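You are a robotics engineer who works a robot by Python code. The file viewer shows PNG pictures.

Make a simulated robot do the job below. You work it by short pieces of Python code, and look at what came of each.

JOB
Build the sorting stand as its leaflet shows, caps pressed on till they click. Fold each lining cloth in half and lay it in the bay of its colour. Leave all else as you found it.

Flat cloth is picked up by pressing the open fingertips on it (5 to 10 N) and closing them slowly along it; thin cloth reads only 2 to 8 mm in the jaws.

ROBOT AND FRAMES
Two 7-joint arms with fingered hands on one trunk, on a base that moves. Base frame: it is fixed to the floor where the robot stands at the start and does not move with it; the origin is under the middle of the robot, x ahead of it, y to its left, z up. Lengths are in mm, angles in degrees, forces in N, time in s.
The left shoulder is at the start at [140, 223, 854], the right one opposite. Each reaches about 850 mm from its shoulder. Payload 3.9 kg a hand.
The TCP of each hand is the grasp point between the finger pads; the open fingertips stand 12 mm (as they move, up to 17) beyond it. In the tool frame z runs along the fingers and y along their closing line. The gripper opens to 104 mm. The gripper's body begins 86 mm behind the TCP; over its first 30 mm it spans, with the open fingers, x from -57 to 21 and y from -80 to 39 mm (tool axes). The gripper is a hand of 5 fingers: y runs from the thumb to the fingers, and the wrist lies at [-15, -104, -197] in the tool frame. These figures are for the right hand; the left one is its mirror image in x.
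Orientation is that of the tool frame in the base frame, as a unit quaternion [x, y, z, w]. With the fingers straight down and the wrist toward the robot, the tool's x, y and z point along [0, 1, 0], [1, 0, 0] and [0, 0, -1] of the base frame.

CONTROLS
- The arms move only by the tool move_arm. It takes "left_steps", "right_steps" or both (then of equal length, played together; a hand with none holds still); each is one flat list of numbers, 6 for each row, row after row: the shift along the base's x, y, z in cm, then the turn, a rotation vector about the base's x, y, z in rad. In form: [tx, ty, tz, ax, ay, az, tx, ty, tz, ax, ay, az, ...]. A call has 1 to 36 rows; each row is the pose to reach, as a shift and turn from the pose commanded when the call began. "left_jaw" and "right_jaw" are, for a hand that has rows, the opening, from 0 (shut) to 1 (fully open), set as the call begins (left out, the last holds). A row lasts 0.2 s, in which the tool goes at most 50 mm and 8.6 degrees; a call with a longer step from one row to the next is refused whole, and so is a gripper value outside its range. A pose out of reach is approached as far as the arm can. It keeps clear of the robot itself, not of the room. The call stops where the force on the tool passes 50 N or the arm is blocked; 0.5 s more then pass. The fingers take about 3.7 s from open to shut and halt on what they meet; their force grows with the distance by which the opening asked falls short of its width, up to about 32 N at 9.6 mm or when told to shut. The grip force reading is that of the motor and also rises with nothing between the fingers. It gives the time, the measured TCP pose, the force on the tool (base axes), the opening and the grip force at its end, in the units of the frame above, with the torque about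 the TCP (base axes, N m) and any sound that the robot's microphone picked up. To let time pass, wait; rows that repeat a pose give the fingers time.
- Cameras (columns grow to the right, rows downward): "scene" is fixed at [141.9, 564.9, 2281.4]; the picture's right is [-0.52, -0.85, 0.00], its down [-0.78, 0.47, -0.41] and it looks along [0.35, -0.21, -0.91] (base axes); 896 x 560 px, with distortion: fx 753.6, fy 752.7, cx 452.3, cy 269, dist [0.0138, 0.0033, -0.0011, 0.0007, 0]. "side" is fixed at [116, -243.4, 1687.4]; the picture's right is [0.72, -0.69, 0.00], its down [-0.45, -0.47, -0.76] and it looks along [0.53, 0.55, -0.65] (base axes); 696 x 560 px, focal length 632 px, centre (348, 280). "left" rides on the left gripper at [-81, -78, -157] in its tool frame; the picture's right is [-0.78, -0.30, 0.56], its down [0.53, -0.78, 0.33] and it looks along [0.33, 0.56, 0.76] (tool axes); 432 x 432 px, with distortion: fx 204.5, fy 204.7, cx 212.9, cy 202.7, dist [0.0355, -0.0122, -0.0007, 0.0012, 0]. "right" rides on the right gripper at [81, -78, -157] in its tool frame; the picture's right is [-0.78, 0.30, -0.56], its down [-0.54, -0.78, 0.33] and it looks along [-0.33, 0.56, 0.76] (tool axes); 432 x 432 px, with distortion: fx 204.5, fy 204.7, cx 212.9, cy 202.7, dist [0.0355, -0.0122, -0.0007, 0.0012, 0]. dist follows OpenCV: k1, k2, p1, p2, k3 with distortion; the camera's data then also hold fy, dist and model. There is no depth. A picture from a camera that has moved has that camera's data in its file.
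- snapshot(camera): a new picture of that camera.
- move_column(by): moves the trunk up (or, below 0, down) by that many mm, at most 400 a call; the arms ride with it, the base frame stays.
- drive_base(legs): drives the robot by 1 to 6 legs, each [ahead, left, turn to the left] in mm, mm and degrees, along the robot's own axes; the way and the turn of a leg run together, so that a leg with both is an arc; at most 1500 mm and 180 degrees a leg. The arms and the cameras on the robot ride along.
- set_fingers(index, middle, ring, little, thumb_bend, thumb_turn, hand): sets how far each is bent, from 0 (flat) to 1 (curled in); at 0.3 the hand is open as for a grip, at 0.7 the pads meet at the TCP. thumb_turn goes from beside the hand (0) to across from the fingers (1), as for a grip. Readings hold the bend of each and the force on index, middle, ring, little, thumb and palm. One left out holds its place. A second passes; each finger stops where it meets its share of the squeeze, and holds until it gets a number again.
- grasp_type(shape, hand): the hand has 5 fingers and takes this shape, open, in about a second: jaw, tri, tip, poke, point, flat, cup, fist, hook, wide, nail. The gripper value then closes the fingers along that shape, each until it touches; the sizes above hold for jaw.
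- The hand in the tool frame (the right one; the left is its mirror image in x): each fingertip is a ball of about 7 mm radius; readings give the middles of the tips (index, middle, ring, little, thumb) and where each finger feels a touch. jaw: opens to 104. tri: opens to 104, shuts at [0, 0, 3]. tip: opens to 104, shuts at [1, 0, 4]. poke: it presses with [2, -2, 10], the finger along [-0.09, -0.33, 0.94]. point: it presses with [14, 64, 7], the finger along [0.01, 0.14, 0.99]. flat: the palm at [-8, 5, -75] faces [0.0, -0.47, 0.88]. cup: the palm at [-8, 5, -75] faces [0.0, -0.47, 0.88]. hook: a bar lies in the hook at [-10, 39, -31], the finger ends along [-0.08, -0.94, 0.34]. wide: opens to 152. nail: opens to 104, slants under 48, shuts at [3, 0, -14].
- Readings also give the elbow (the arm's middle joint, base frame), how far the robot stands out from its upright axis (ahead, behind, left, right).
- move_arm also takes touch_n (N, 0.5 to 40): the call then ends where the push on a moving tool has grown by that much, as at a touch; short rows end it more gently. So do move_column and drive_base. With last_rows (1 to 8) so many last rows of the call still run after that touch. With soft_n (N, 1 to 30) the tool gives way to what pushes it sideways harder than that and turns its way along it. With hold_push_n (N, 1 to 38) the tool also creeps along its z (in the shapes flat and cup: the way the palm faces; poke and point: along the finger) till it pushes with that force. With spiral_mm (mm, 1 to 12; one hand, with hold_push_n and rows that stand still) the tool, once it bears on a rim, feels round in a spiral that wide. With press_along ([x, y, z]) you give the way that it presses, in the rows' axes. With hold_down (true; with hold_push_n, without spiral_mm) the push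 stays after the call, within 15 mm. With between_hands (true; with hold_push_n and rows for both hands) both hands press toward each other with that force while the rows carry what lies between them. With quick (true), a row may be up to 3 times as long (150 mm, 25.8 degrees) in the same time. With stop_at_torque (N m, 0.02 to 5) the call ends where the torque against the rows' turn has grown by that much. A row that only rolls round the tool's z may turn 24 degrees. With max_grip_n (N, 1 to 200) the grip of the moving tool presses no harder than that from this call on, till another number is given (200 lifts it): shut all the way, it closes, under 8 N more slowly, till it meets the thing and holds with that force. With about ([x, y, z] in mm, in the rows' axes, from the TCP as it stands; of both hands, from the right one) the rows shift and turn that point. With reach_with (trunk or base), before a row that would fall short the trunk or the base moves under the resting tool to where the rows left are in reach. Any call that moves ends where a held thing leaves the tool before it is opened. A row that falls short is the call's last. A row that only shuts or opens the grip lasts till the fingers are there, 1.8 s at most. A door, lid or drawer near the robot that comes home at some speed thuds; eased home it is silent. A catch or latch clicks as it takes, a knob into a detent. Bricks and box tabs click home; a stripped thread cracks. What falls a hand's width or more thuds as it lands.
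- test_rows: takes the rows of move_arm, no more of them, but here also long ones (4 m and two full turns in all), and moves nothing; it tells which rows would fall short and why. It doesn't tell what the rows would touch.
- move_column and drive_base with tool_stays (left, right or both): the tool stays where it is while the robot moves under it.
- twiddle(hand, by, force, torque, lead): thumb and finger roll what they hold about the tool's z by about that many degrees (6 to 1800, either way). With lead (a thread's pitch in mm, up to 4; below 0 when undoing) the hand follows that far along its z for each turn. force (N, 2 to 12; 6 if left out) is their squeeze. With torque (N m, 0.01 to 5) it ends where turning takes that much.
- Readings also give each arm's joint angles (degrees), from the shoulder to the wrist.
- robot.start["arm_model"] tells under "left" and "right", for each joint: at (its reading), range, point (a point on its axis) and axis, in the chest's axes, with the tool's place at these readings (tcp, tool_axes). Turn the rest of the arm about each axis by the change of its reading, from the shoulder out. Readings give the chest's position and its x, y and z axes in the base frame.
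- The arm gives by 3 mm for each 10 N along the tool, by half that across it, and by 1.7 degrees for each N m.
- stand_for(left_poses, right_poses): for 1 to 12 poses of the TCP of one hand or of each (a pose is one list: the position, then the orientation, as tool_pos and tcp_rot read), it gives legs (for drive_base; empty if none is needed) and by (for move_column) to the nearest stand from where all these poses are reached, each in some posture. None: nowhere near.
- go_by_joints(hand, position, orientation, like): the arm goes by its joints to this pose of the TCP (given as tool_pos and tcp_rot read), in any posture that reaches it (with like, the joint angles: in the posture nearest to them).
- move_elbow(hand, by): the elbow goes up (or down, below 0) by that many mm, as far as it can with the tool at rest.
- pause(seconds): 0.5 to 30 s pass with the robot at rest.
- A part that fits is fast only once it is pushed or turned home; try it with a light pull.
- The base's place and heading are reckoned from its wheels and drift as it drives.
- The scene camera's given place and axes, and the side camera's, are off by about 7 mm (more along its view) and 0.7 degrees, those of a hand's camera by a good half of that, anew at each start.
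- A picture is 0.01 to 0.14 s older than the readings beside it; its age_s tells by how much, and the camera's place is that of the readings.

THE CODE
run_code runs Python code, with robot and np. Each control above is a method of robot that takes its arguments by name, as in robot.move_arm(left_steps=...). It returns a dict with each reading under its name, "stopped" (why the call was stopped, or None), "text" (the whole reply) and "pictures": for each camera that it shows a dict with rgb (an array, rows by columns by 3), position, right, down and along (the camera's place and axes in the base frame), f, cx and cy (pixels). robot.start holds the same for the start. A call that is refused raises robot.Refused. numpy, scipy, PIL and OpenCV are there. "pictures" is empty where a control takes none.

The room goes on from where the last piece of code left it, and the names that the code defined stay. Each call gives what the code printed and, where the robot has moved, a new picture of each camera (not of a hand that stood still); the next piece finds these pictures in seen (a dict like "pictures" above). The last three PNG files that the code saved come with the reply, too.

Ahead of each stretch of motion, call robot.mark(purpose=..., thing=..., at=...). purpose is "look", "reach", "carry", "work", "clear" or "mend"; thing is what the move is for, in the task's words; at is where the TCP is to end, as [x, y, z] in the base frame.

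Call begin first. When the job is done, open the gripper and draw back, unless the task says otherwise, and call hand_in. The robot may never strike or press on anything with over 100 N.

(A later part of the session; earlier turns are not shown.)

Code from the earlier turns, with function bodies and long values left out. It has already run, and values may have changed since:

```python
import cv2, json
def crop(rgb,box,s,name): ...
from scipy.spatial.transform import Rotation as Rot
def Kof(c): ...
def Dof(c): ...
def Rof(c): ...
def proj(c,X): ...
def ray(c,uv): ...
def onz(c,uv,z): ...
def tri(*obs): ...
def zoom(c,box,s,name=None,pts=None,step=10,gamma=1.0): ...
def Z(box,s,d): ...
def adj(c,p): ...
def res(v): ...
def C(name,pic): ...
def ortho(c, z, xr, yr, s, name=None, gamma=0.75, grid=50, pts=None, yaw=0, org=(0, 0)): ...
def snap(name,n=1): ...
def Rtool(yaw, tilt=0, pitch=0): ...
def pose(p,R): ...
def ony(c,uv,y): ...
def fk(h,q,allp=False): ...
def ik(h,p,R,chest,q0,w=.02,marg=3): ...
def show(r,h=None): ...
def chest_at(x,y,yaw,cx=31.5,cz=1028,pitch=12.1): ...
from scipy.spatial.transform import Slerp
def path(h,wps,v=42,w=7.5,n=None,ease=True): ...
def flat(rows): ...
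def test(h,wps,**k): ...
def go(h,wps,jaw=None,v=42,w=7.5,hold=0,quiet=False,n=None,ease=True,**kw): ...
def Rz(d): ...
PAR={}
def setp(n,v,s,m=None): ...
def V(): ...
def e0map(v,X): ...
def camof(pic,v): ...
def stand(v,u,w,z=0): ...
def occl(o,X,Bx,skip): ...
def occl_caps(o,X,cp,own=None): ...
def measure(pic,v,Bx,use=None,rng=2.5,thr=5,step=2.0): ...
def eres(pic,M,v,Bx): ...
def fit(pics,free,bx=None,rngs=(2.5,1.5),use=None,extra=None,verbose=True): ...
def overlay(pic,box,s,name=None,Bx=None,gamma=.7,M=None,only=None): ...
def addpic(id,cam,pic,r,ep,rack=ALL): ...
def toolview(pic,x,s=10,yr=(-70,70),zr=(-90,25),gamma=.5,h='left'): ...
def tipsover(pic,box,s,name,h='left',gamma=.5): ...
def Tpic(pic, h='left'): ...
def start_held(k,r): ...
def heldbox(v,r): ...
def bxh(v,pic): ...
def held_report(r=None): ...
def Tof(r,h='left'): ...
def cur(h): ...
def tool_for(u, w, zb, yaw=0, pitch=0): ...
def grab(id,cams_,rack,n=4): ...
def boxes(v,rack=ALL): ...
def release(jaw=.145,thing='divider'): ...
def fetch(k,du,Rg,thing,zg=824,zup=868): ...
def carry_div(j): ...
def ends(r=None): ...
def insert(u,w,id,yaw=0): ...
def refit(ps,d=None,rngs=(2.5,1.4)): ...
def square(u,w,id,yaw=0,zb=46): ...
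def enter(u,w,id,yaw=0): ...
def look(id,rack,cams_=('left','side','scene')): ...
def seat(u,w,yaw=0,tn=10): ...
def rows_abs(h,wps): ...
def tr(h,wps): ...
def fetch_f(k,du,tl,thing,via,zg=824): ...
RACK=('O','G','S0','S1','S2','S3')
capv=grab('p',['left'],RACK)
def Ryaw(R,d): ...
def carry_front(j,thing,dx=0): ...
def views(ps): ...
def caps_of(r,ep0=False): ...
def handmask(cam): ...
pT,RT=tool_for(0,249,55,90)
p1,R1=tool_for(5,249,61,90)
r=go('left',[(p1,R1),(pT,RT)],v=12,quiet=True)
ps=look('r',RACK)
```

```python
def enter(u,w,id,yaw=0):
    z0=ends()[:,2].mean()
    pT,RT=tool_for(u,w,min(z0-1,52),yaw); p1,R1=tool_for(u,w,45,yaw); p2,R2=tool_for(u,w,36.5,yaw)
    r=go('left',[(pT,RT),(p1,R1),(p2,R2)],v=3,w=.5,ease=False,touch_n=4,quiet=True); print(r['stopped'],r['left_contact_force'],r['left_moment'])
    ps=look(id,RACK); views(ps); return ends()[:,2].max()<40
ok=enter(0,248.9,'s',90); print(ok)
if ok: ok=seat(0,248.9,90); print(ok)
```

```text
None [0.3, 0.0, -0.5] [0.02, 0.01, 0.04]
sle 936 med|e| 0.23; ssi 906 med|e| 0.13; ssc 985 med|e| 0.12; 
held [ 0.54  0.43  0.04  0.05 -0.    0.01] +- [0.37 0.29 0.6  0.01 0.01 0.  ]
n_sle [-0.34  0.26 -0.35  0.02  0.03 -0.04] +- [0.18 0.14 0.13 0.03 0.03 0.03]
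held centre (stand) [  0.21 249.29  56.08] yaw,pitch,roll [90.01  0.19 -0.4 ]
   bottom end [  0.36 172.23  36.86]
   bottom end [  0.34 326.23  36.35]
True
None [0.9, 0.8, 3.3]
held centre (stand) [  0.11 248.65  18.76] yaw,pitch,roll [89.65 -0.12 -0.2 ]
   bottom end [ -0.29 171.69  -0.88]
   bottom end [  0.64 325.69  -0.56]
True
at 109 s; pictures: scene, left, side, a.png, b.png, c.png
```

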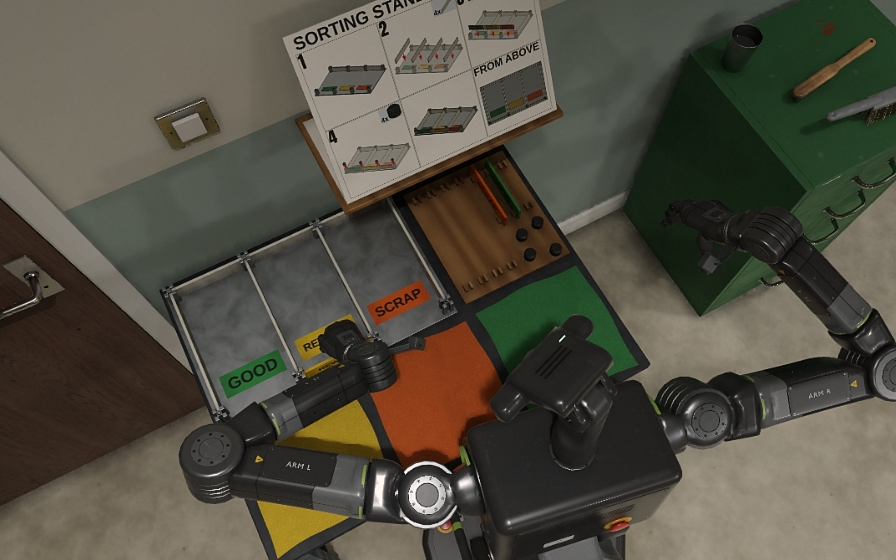

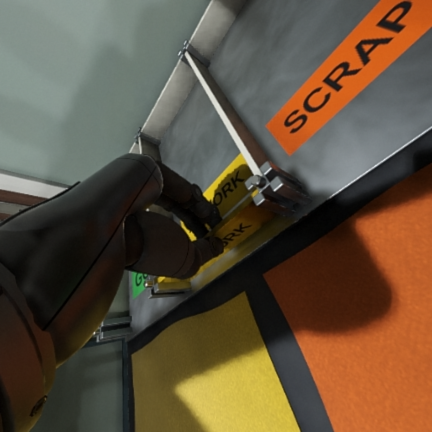

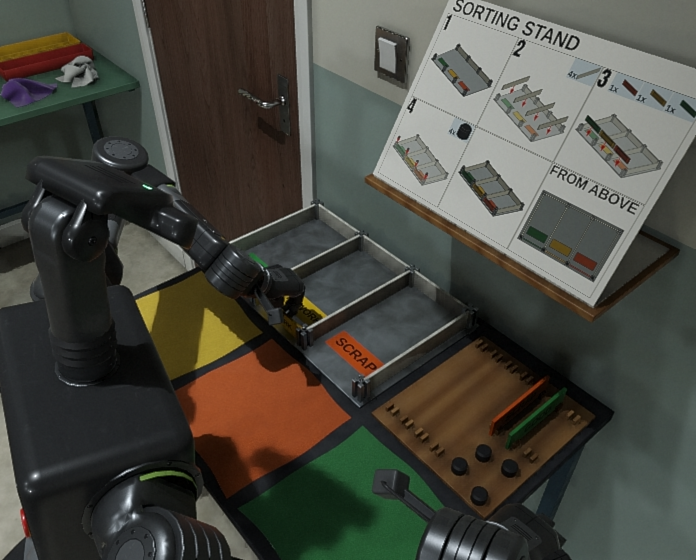

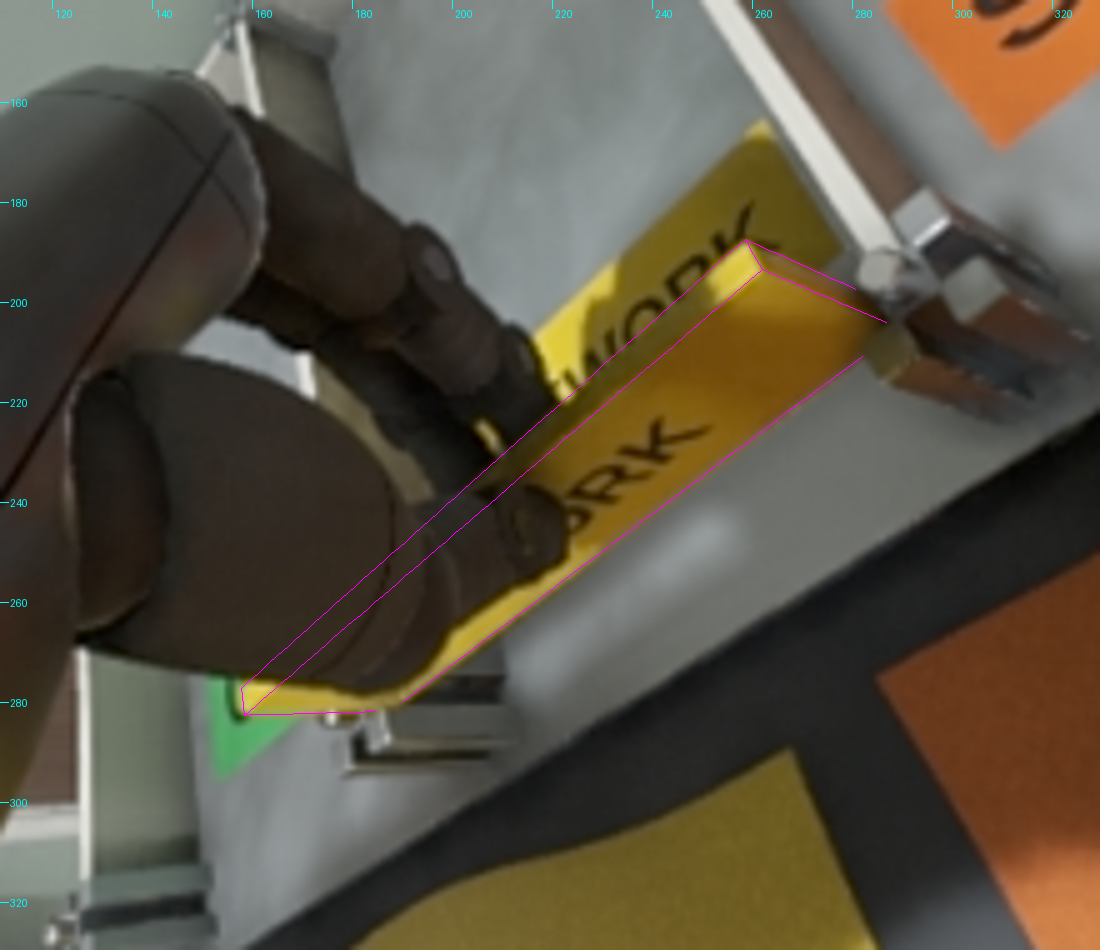

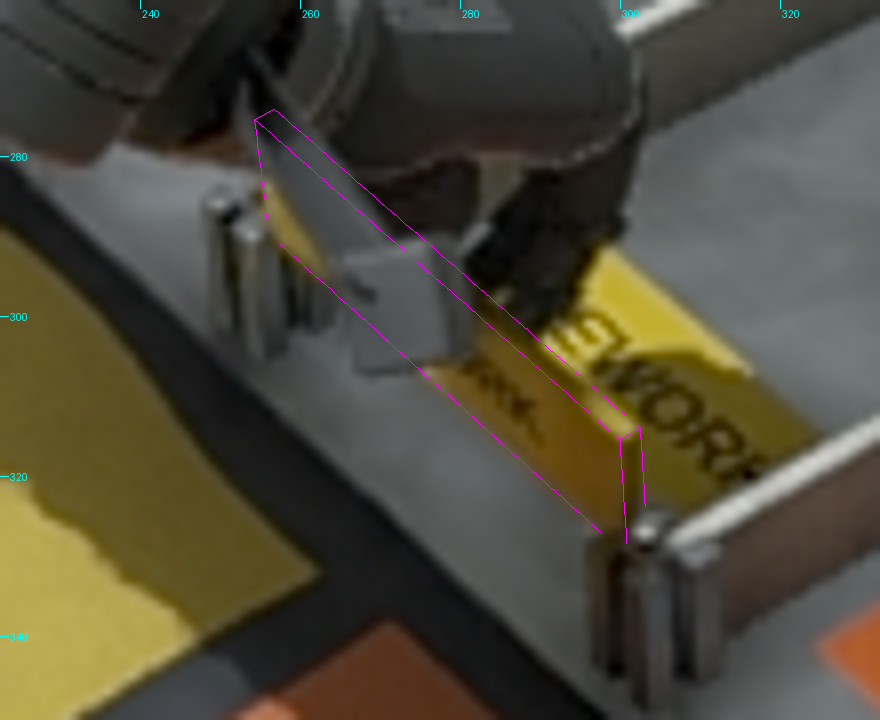

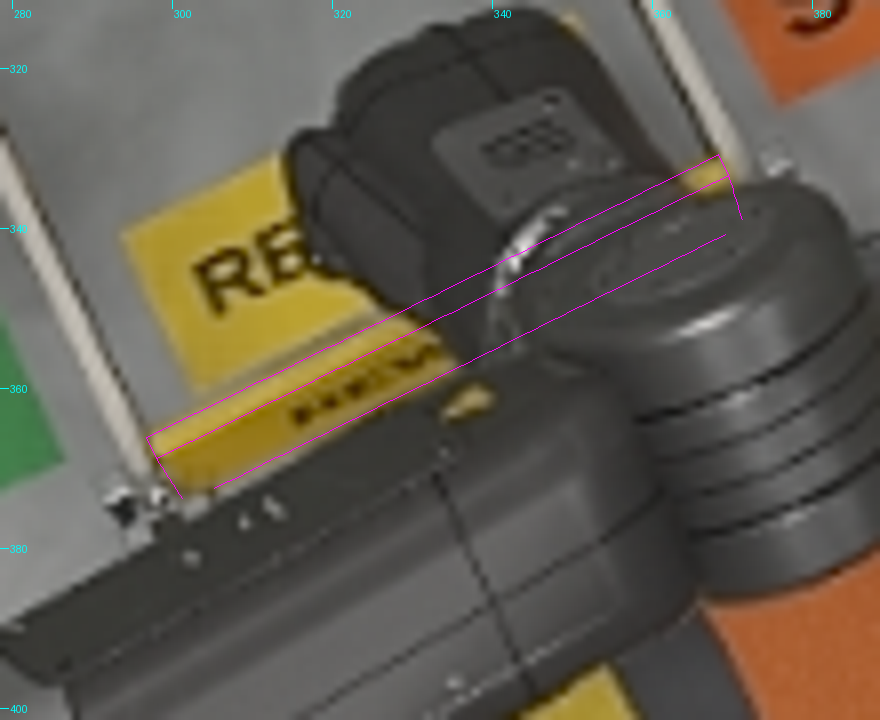

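```python
def fetch_f(k,du,tl,thing,zg=824):
    v=V(); q=v['r_'+k]; g=np.array([q[0],q[1],0])+Rz(q[2])@[du,-.4,0]; p,R=cur('left'); Rg=Rtool(-93.93,tl)
    robot.mark(purpose='reach',thing=thing,at=[float(g[0]),float(g[1]),zg])
    sl=Slerp([0,1],Rot.concatenate([R,Rg])); a=np.array([p[0]+15,p[1]-25,868]); b=np.array([g[0]-14,g[1]+24,854])
    wp=[((p[0],p[1],p[2]+24),R),(a,sl(.05)),((a+b)/2+[-10,0,3],sl(.55)),(b,Rg),((g[0],g[1],zg+22),Rg)]
    t=robot.test_rows(left_steps=flat(path('left',wp)))['text'].split('\n')[0]; print(t); assert t.startswith('every')
    r=go('left',wp,quiet=True); assert r['stopped'] is None,r['stopped']
    r=go('left',[((g[0],g[1],zg),Rg)],v=8,touch_n=4,quiet=True); assert r['stopped'] is None,r['stopped']
    r=go('left',[(cur('left')[0],None)],jaw=0,hold=2); start_held(k,r); return r
release(thing='yellow front'); RACK=('O','S0','S1','S2','S3','F1')
r=fetch_f('G',-12,14,'green front')
assert r['left_grip_force']>20 and min(r['left_finger forces'][:2])>5
capv+=grab('t',['left'],RACK)
PAR['held'][0][3]=.05
r=carry_front(2,'green front')
ps=look('u',RACK); views(ps)
```

```text
every row is in reach
t 118.1 stopped None base [199.4, 306.5, -15.6] chest [206.8, 301.9, 1083.3]
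left p [804.4, 6.3, 824.1] F [-0.1, -1.7, 0.0] M [0.02, -0.02, 0.01] w 0.0 g 32.7 ff [15.0, 15.4, 0.0, 0.1, 29.0, 0.0]
    q [92.3, -9.6, -92.1, 30.3, 105.2, -48.7, -49.9] el [591.0, 352.0, 1049.0]
    left_mean force : [-0.07, -0.85, 0.23]
    left_touch : [[-8.2, 2.3, 4.1], [8.0, 3.0, 2.8], None, None, [-0.3, -3.5, 1.9]]
    right_mean force : [-0.01, -0.11, -0.24]
    left joints allow a turn about the tool's z of : [0.0, -20.0]
every row is in reach
t 123.6 stopped None base [199.4, 306.5, -15.6] chest [205.2, 305.5, 1083.2]
left p [670.0, 666.3, 879.2] F [-0.2, 0.4, -0.5] M [-0.04, -0.03, -0.02] w 0.0 g 32.2 ff [14.8, 14.1, 0.1, 0.0, 29.0, 0.0]
    q [123.3, 106.8, -112.9, 133.8, 50.9, -74.1, 38.6] el [326.0, 834.0, 1038.0]
    left_touch : [[-7.9, 1.6, 3.9], [8.0, 2.3, 3.5], None, None, [0.0, -3.7, 2.2]]
    left joints allow a turn about the tool's z of : [220.0, -110.0]
ule 777 med|e| 0.19; usi 793 med|e| 0.15; usc 935 med|e| 0.13; 
held [-0.6   1.25 -0.44  0.06  0.    0.02] +- [0.32 0.29 0.63 0.01 0.01 0.  ]
n_ule [-0.03  0.22 -0.24  0.06  0.02 -0.03] +- [0.21 0.16 0.17 0.03 0.04 0.03]
held centre (stand) [ -2.91 416.97  76.37] yaw,pitch,roll [91.28  0.35  0.77]
   bottom end [ -1.45 339.87  57.36]
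   bottom end [ -4.89 493.82  56.43]
at 124 s; pictures: scene, left, side, a.png, b.png, c.png
```

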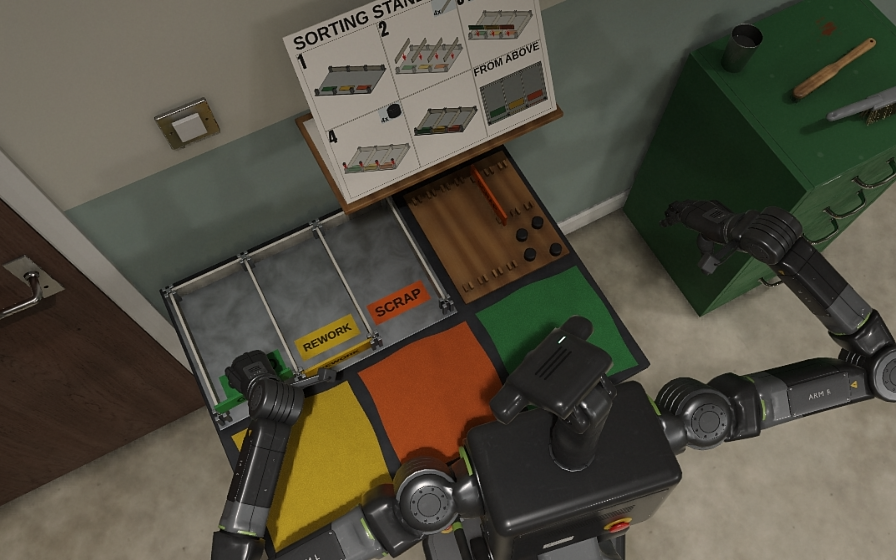

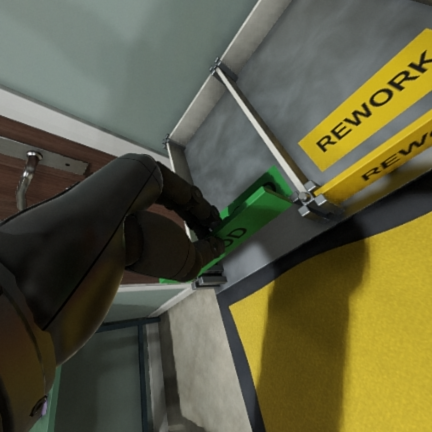

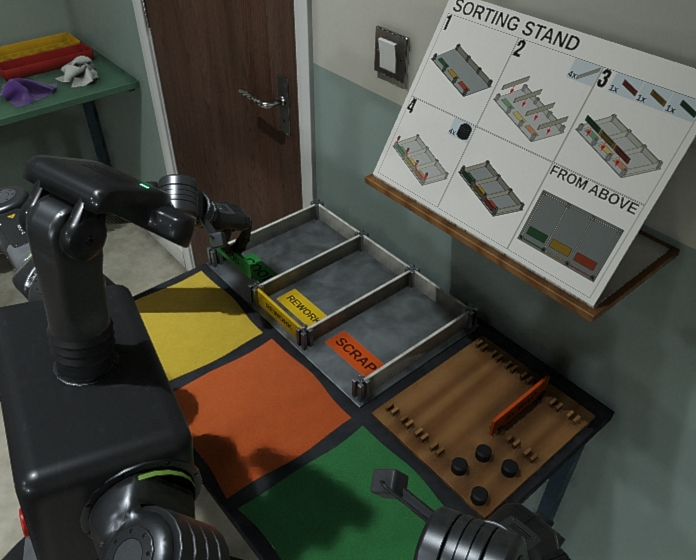

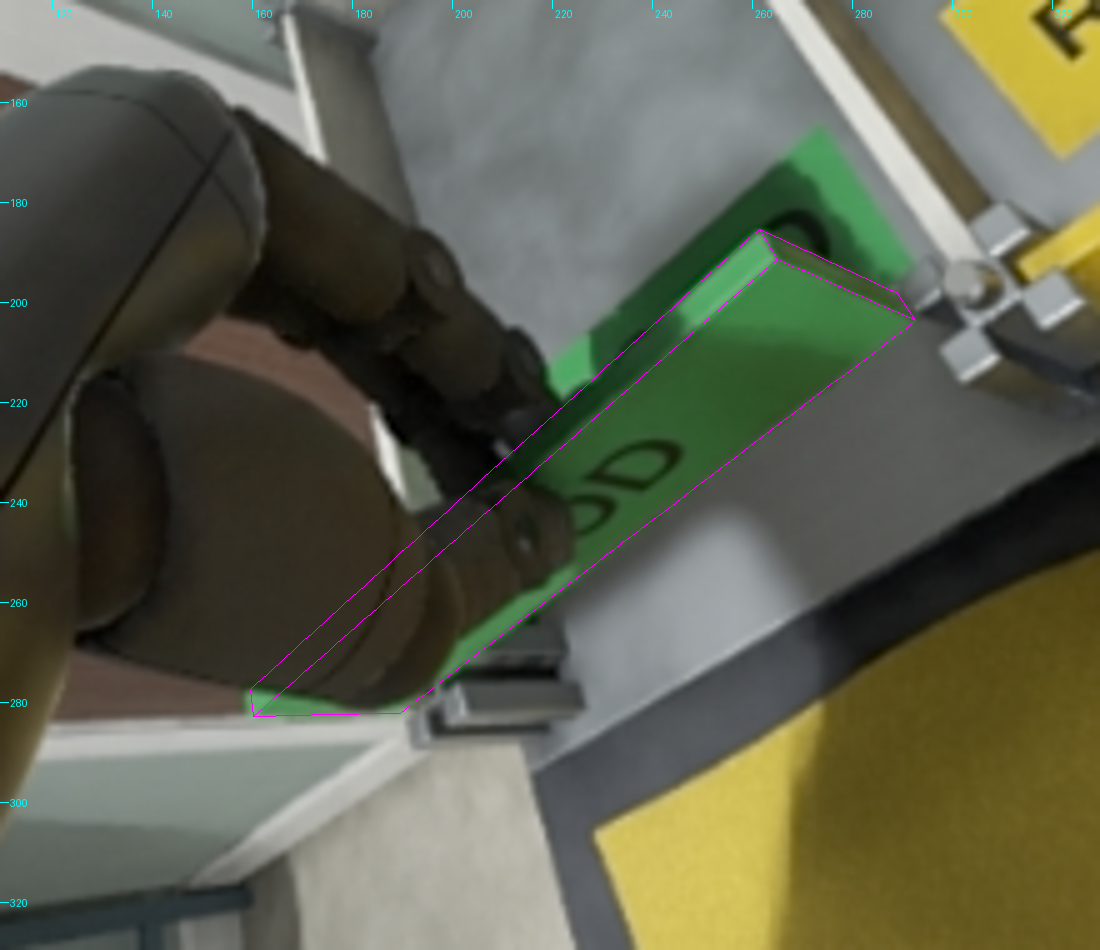

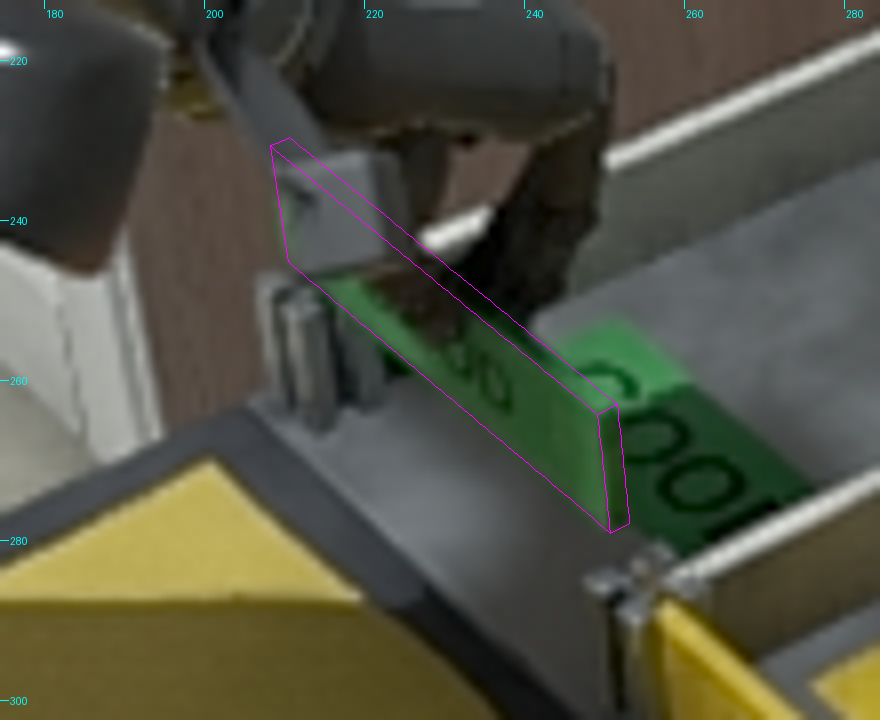

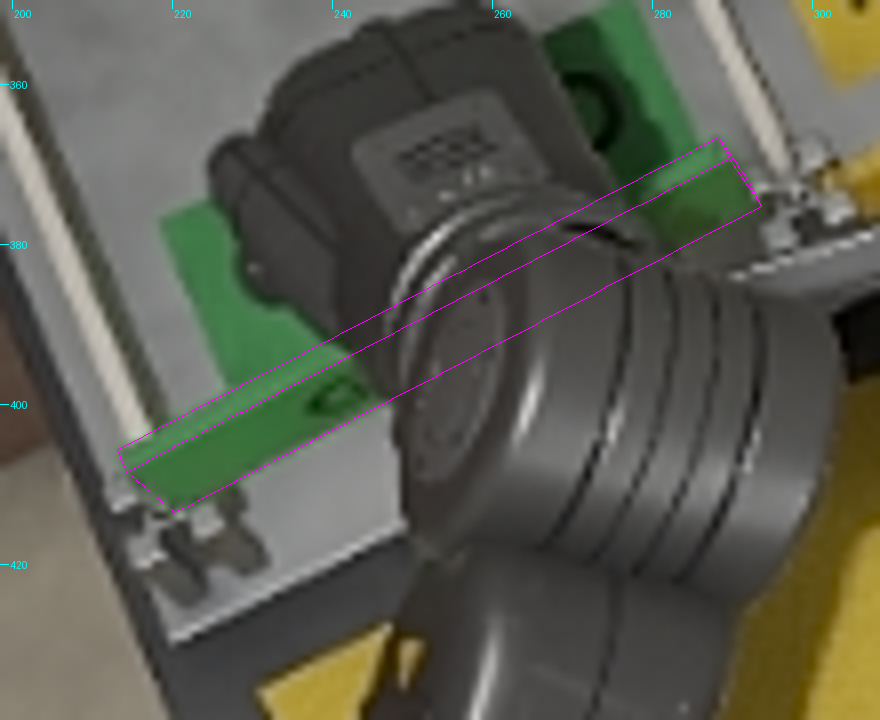

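```python
pT,RT=tool_for(0,414.8,54,90); r=go('left',[(pT,RT)],v=3,w=1,ease=False,quiet=True); ps=look('v',RACK)
ok=enter(0,414.8,'w',90); print(ok)
if ok: ok=seat(0,414.8,90); print(ok)
```

```text
vle 808 med|e| 0.19; vsi 792 med|e| 0.15; vsc 937 med|e| 0.13; 
held [ 0.27  1.28 -0.13  0.07 -0.01  0.04] +- [0.32 0.28 0.59 0.01 0.01 0.  ]
n_vle [-0.31  0.41 -0.26  0.07  0.03 -0.04] +- [0.19 0.16 0.16 0.03 0.04 0.03]
held centre (stand) [  1.48 413.68  73.01] yaw,pitch,roll [90.88 -0.53  0.27]
   bottom end [  2.56 336.88  52.82]
   bottom end [  0.2  490.85  54.26]
None [0.1, 0.0, -0.7] [0.01, -0.04, 0.03]
wle 803 med|e| 0.21; wsi 792 med|e| 0.15; wsc 944 med|e| 0.12; 
held [-0.05  0.98  0.25  0.07 -0.01  0.03] +- [0.33 0.27 0.59 0.01 0.01 0.  ]
n_wle [-0.33  0.08 -0.37  0.01  0.01 -0.03] +- [0.17 0.15 0.15 0.03 0.04 0.03]
held centre (stand) [  0.49 414.78  56.52] yaw,pitch,roll [89.67 -0.03 -0.03]
   bottom end [  0.05 337.79  37.  ]
   bottom end [  0.95 491.78  37.09]
True
None [0.3, 0.6, 4.7]
held centre (stand) [  0.19 414.26  18.94] yaw,pitch,roll [89.63 -0.1  -0.27]
   bottom end [ -0.22 337.3   -0.67]
   bottom end [  0.77 491.29  -0.41]
True
at 130 s; pictures: scene, left, side, a.png, b.png, c.png
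```

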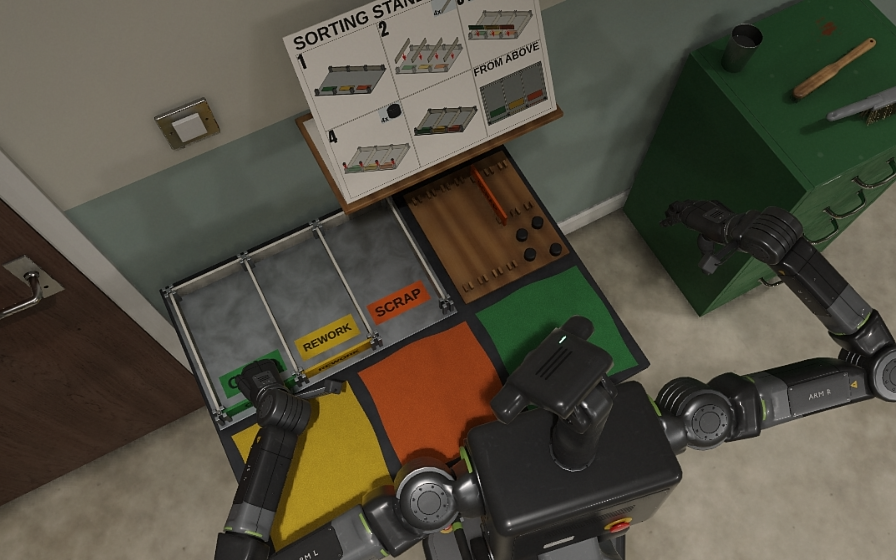

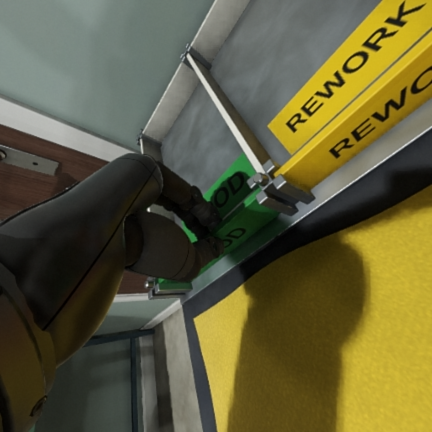

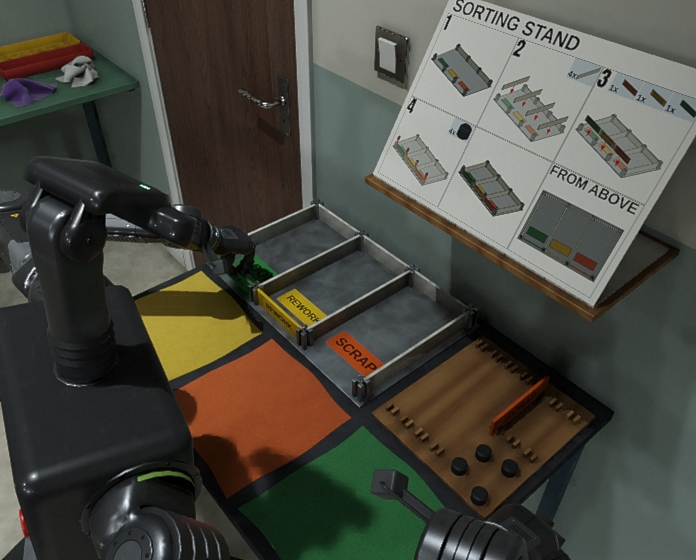

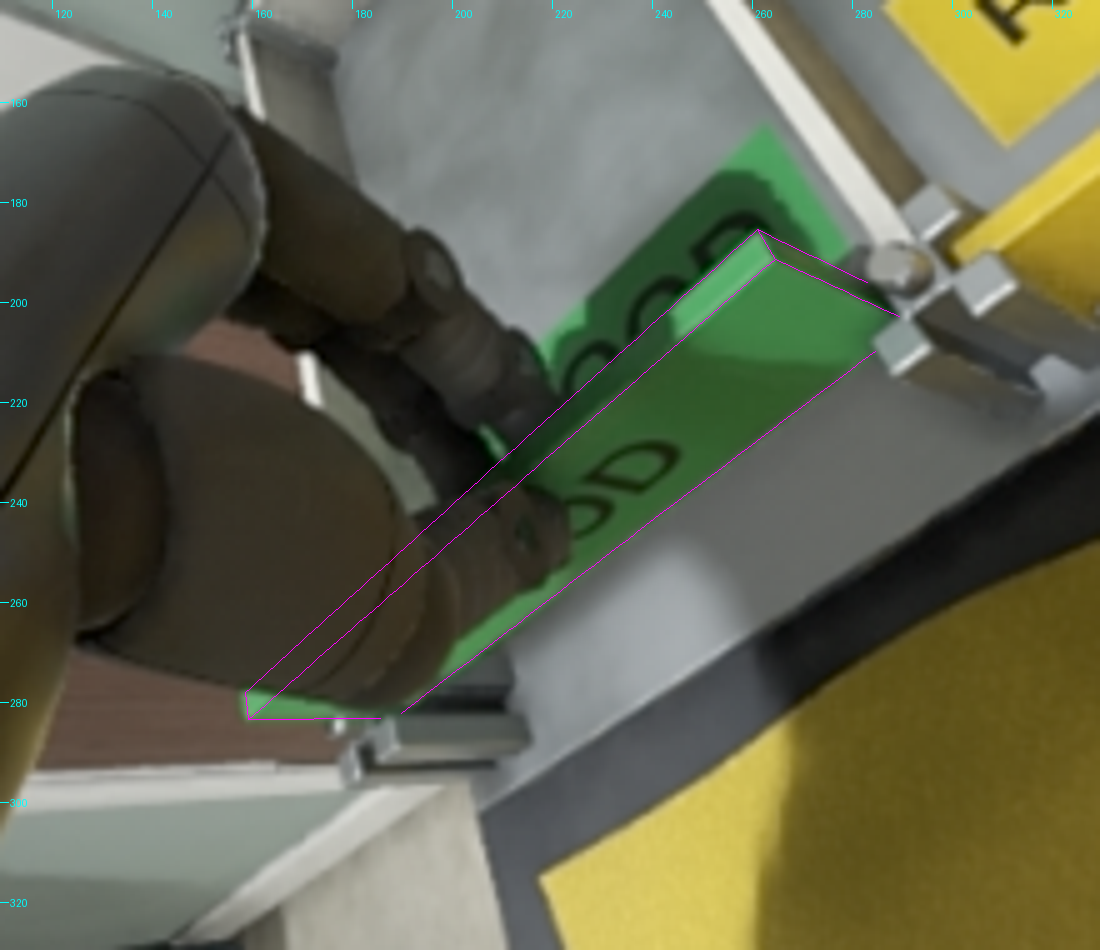

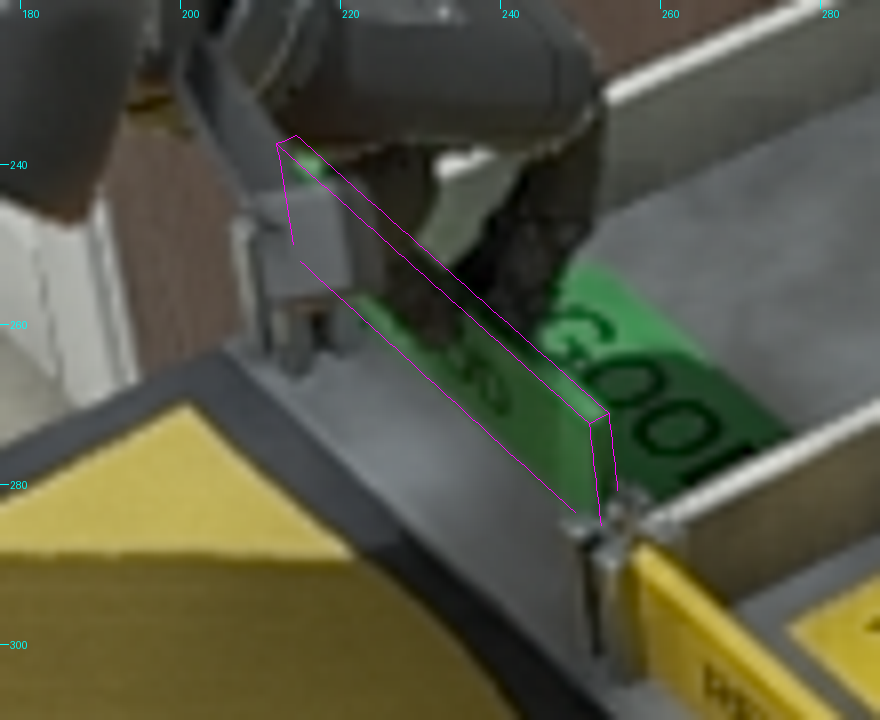

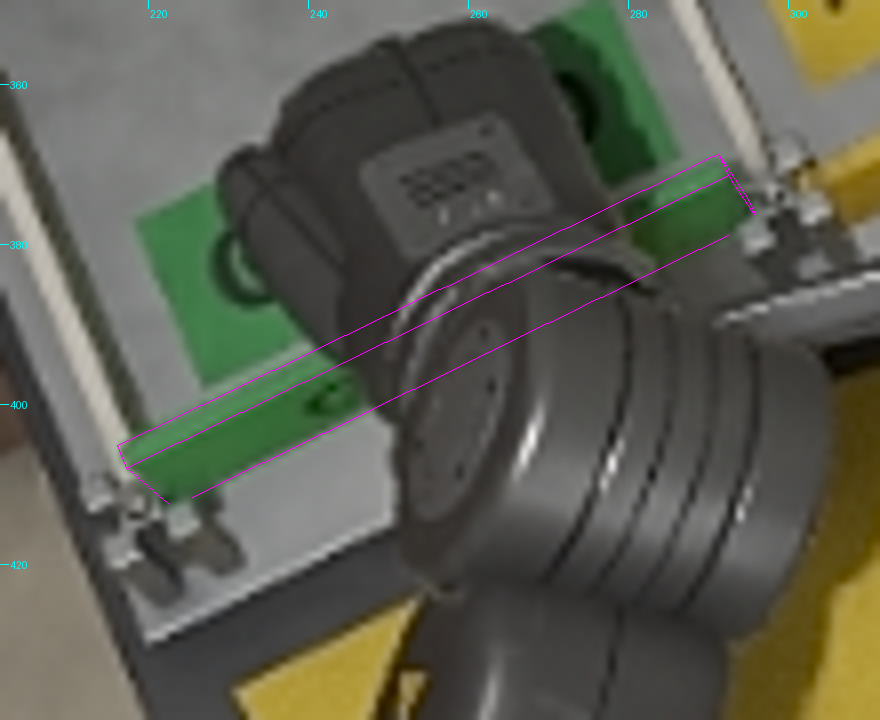

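```python
release(thing='green front'); RACK=('S0','S1','S2','S3','F1','F2')
r=fetch_f('O',-12,11,'orange front')
assert r['left_grip_force']>20 and min(r['left_finger forces'][:2])>5
capv+=grab('x',['left'],RACK)
PAR['held'][0][3]=.06; PAR['held'][0][1]=1
r=carry_front(0,'orange front')
ps=look('y',RACK); views(ps)
```

```text
every row is in reach
t 139.9 stopped None base [199.4, 306.5, -15.6] chest [207.5, 302.2, 1081.7]
left p [806.6, 42.1, 823.8] F [-0.1, 0.2, -0.3] M [0.04, -0.03, 0.06] w 0.0 g 31.9 ff [17.3, 15.1, 0.0, 0.0, 32.9, 0.0]
    q [94.0, -1.9, -95.5, 39.6, 110.2, -48.9, -47.9] el [610.0, 392.0, 1054.0]
    left_mean force : [-0.14, 0.01, -0.08]
    left_touch : [[-9.1, 3.1, 4.5], [8.1, 4.3, 2.5], None, None, [-0.2, -1.6, 2.8]]
    right_mean force : [-0.02, -0.12, -0.24]
    left joints allow a turn about the tool's z of : [10.0, -20.0]
every row is in reach
t 144.7 stopped None base [199.4, 306.5, -15.6] chest [206.4, 303.5, 1082.5]
left p [650.0, 333.3, 878.0] F [0.5, 0.0, -0.6] M [0.02, 0.04, 0.02] w 0.0 g 31.9 ff [17.4, 14.6, 0.0, 0.2, 31.9, 0.1]
    q [128.9, 28.3, -124.8, 131.3, 63.8, -82.2, 112.6] el [592.0, 575.0, 1222.0]
    left_touch : [[-7.4, 4.4, 3.7], [10.4, 4.1, 3.5], None, None, [0.3, -1.8, 2.5]]
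    left joints allow a turn about the tool's z of : [260.0, -90.0]
yle 846 med|e| 0.24; ysi 603 med|e| 0.14; ysc 500 med|e| 0.11; 
held [ 0.35 -0.65  0.55  0.06 -0.01  0.01] +- [0.3  0.31 0.68 0.01 0.01 0.  ]
n_yle [-0.06  0.05 -0.49  0.03  0.03 -0.03] +- [0.23 0.17 0.17 0.03 0.04 0.03]
held centre (stand) [ 1.76 84.38 76.61] yaw,pitch,roll [90.1  -0.67  0.27]
   bottom end [ 1.8   7.61 56.23]
   bottom end [  1.54 161.6   58.03]
at 145 s; pictures: scene, left, side, a.png, b.png, c.png
```

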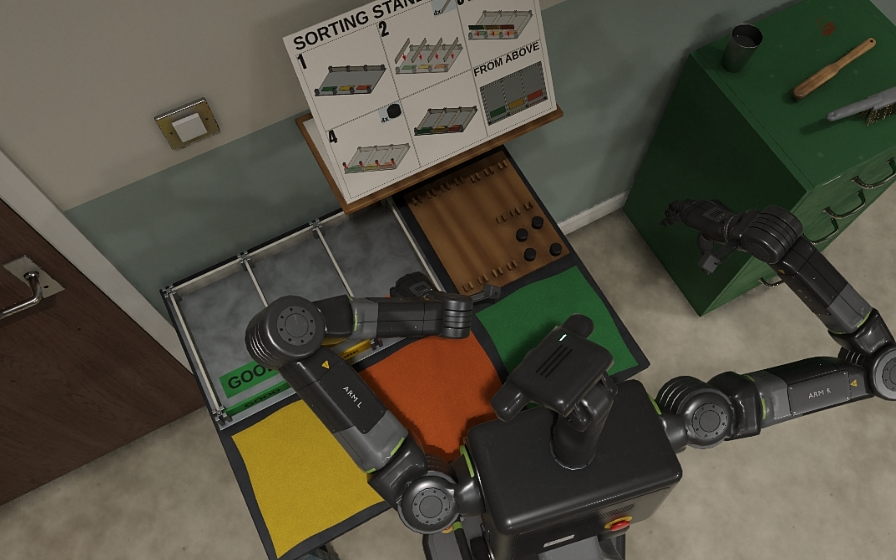

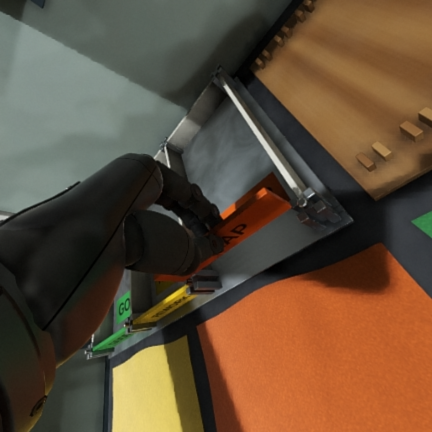

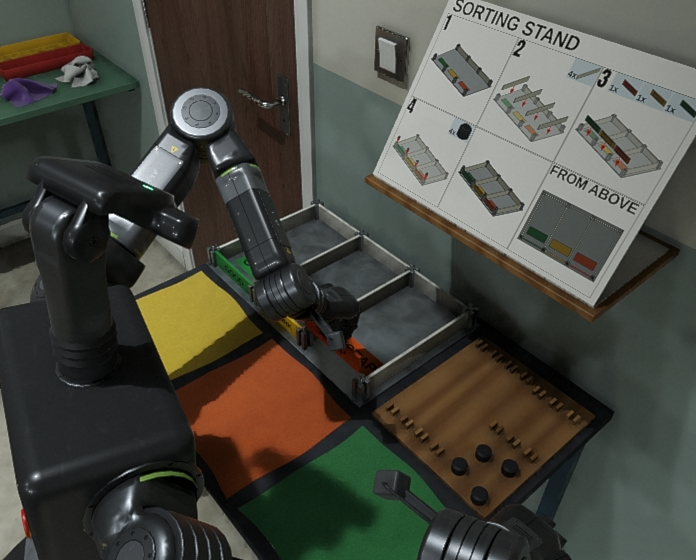

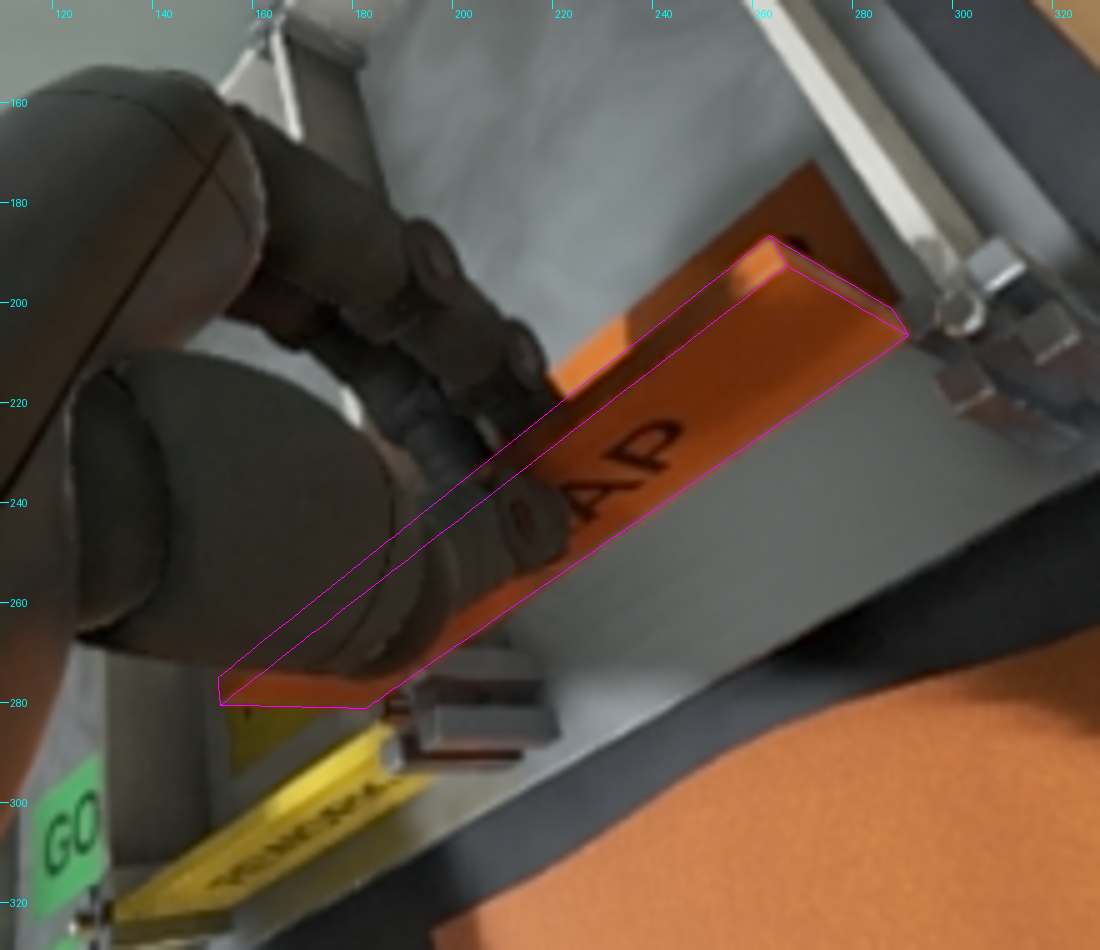

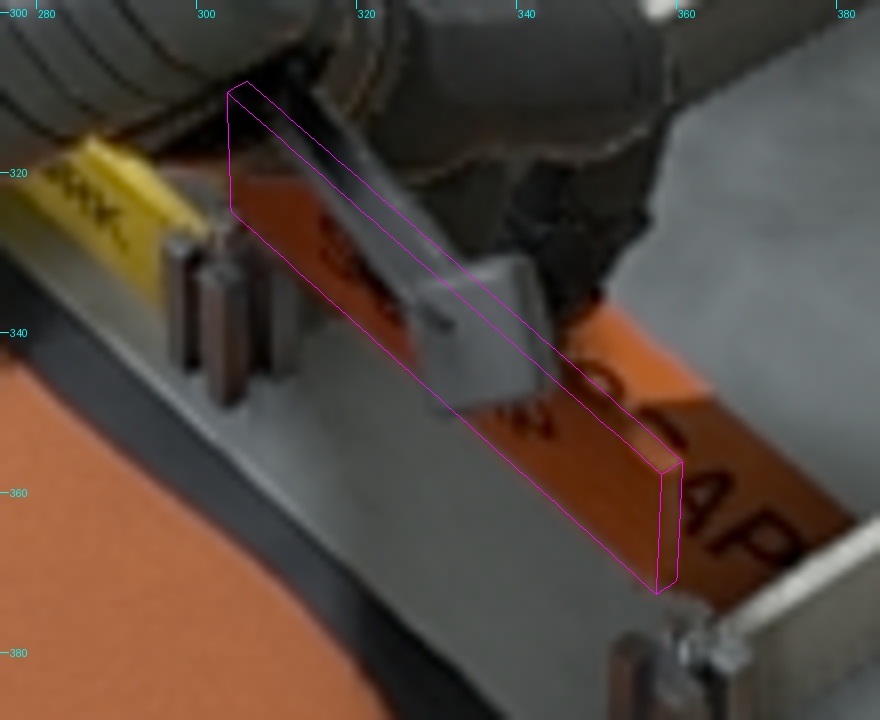

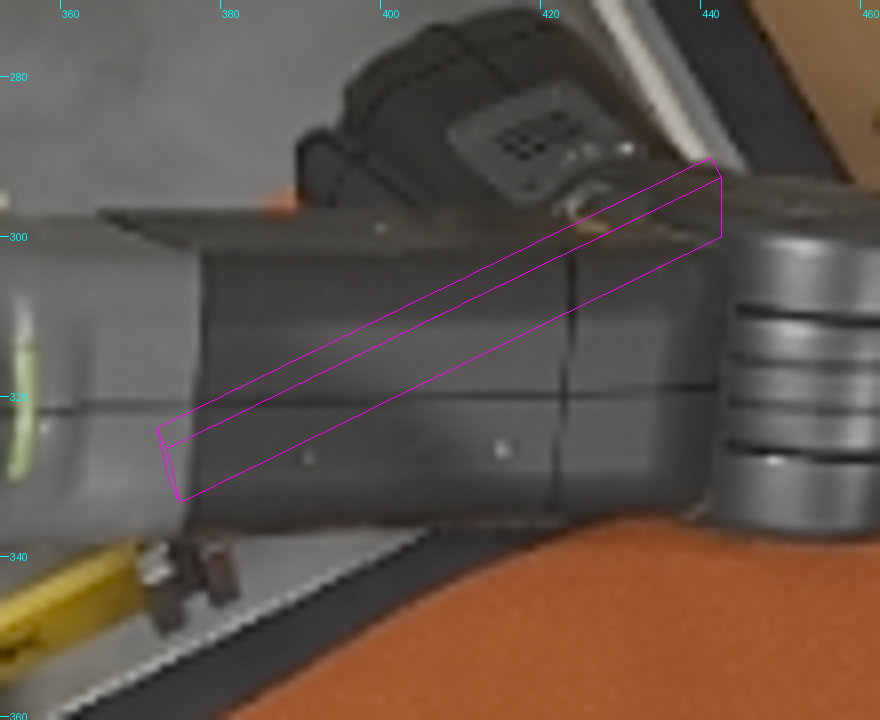

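```python
pT,RT=tool_for(0,83,54,90); r=go('left',[(pT,RT)],v=3,w=1,ease=False,quiet=True); ps=look('z',RACK)
ok=enter(0,83,'A',90); print(ok)
if ok: ok=seat(0,83,90); print(ok)
```

```text
zle 814 med|e| 0.23; zsi 594 med|e| 0.15; zsc 502 med|e| 0.11; 
held [ 1.03 -0.92  0.4   0.06 -0.01  0.01] +- [0.31 0.32 0.71 0.01 0.01 0.  ]
n_zle [-0.28  0.32 -0.03  0.05  0.04 -0.01] +- [0.23 0.16 0.18 0.03 0.04 0.03]
held centre (stand) [ 0.36 82.97 73.32] yaw,pitch,roll [90.15 -0.04 -0.17]
   bottom end [ 0.62  5.98 53.79]
   bottom end [  0.22 159.98  53.9 ]
None [0.2, -0.1, -0.4] [0.02, 0.03, 0.04]
Ale 791 med|e| 0.25; Asi 554 med|e| 0.14; Asc 508 med|e| 0.11; 
held [ 0.18 -1.    0.12  0.06 -0.01  0.  ] +- [0.4  0.39 0.77 0.01 0.01 0.01]
n_Ale [-0.07  0.14 -0.35  0.02  0.02 -0.02] +- [0.22 0.16 0.17 0.03 0.04 0.03]
held centre (stand) [ 0.41 82.71 55.66] yaw,pitch,roll [89.66  0.13  0.01]
   bottom end [-0.05  5.67 36.35]
   bottom end [  0.85 159.67  36.01]
True
None [0.3, 0.0, 4.2]
held centre (stand) [ 0.17 82.58 19.15] yaw,pitch,roll [89.66  0.17 -0.25]
   bottom end [-0.2   5.53 -0.1 ]
   bottom end [  0.71 159.52  -0.55]
True
at 150 s; pictures: scene, left, side, a.png, b.png, c.png
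```

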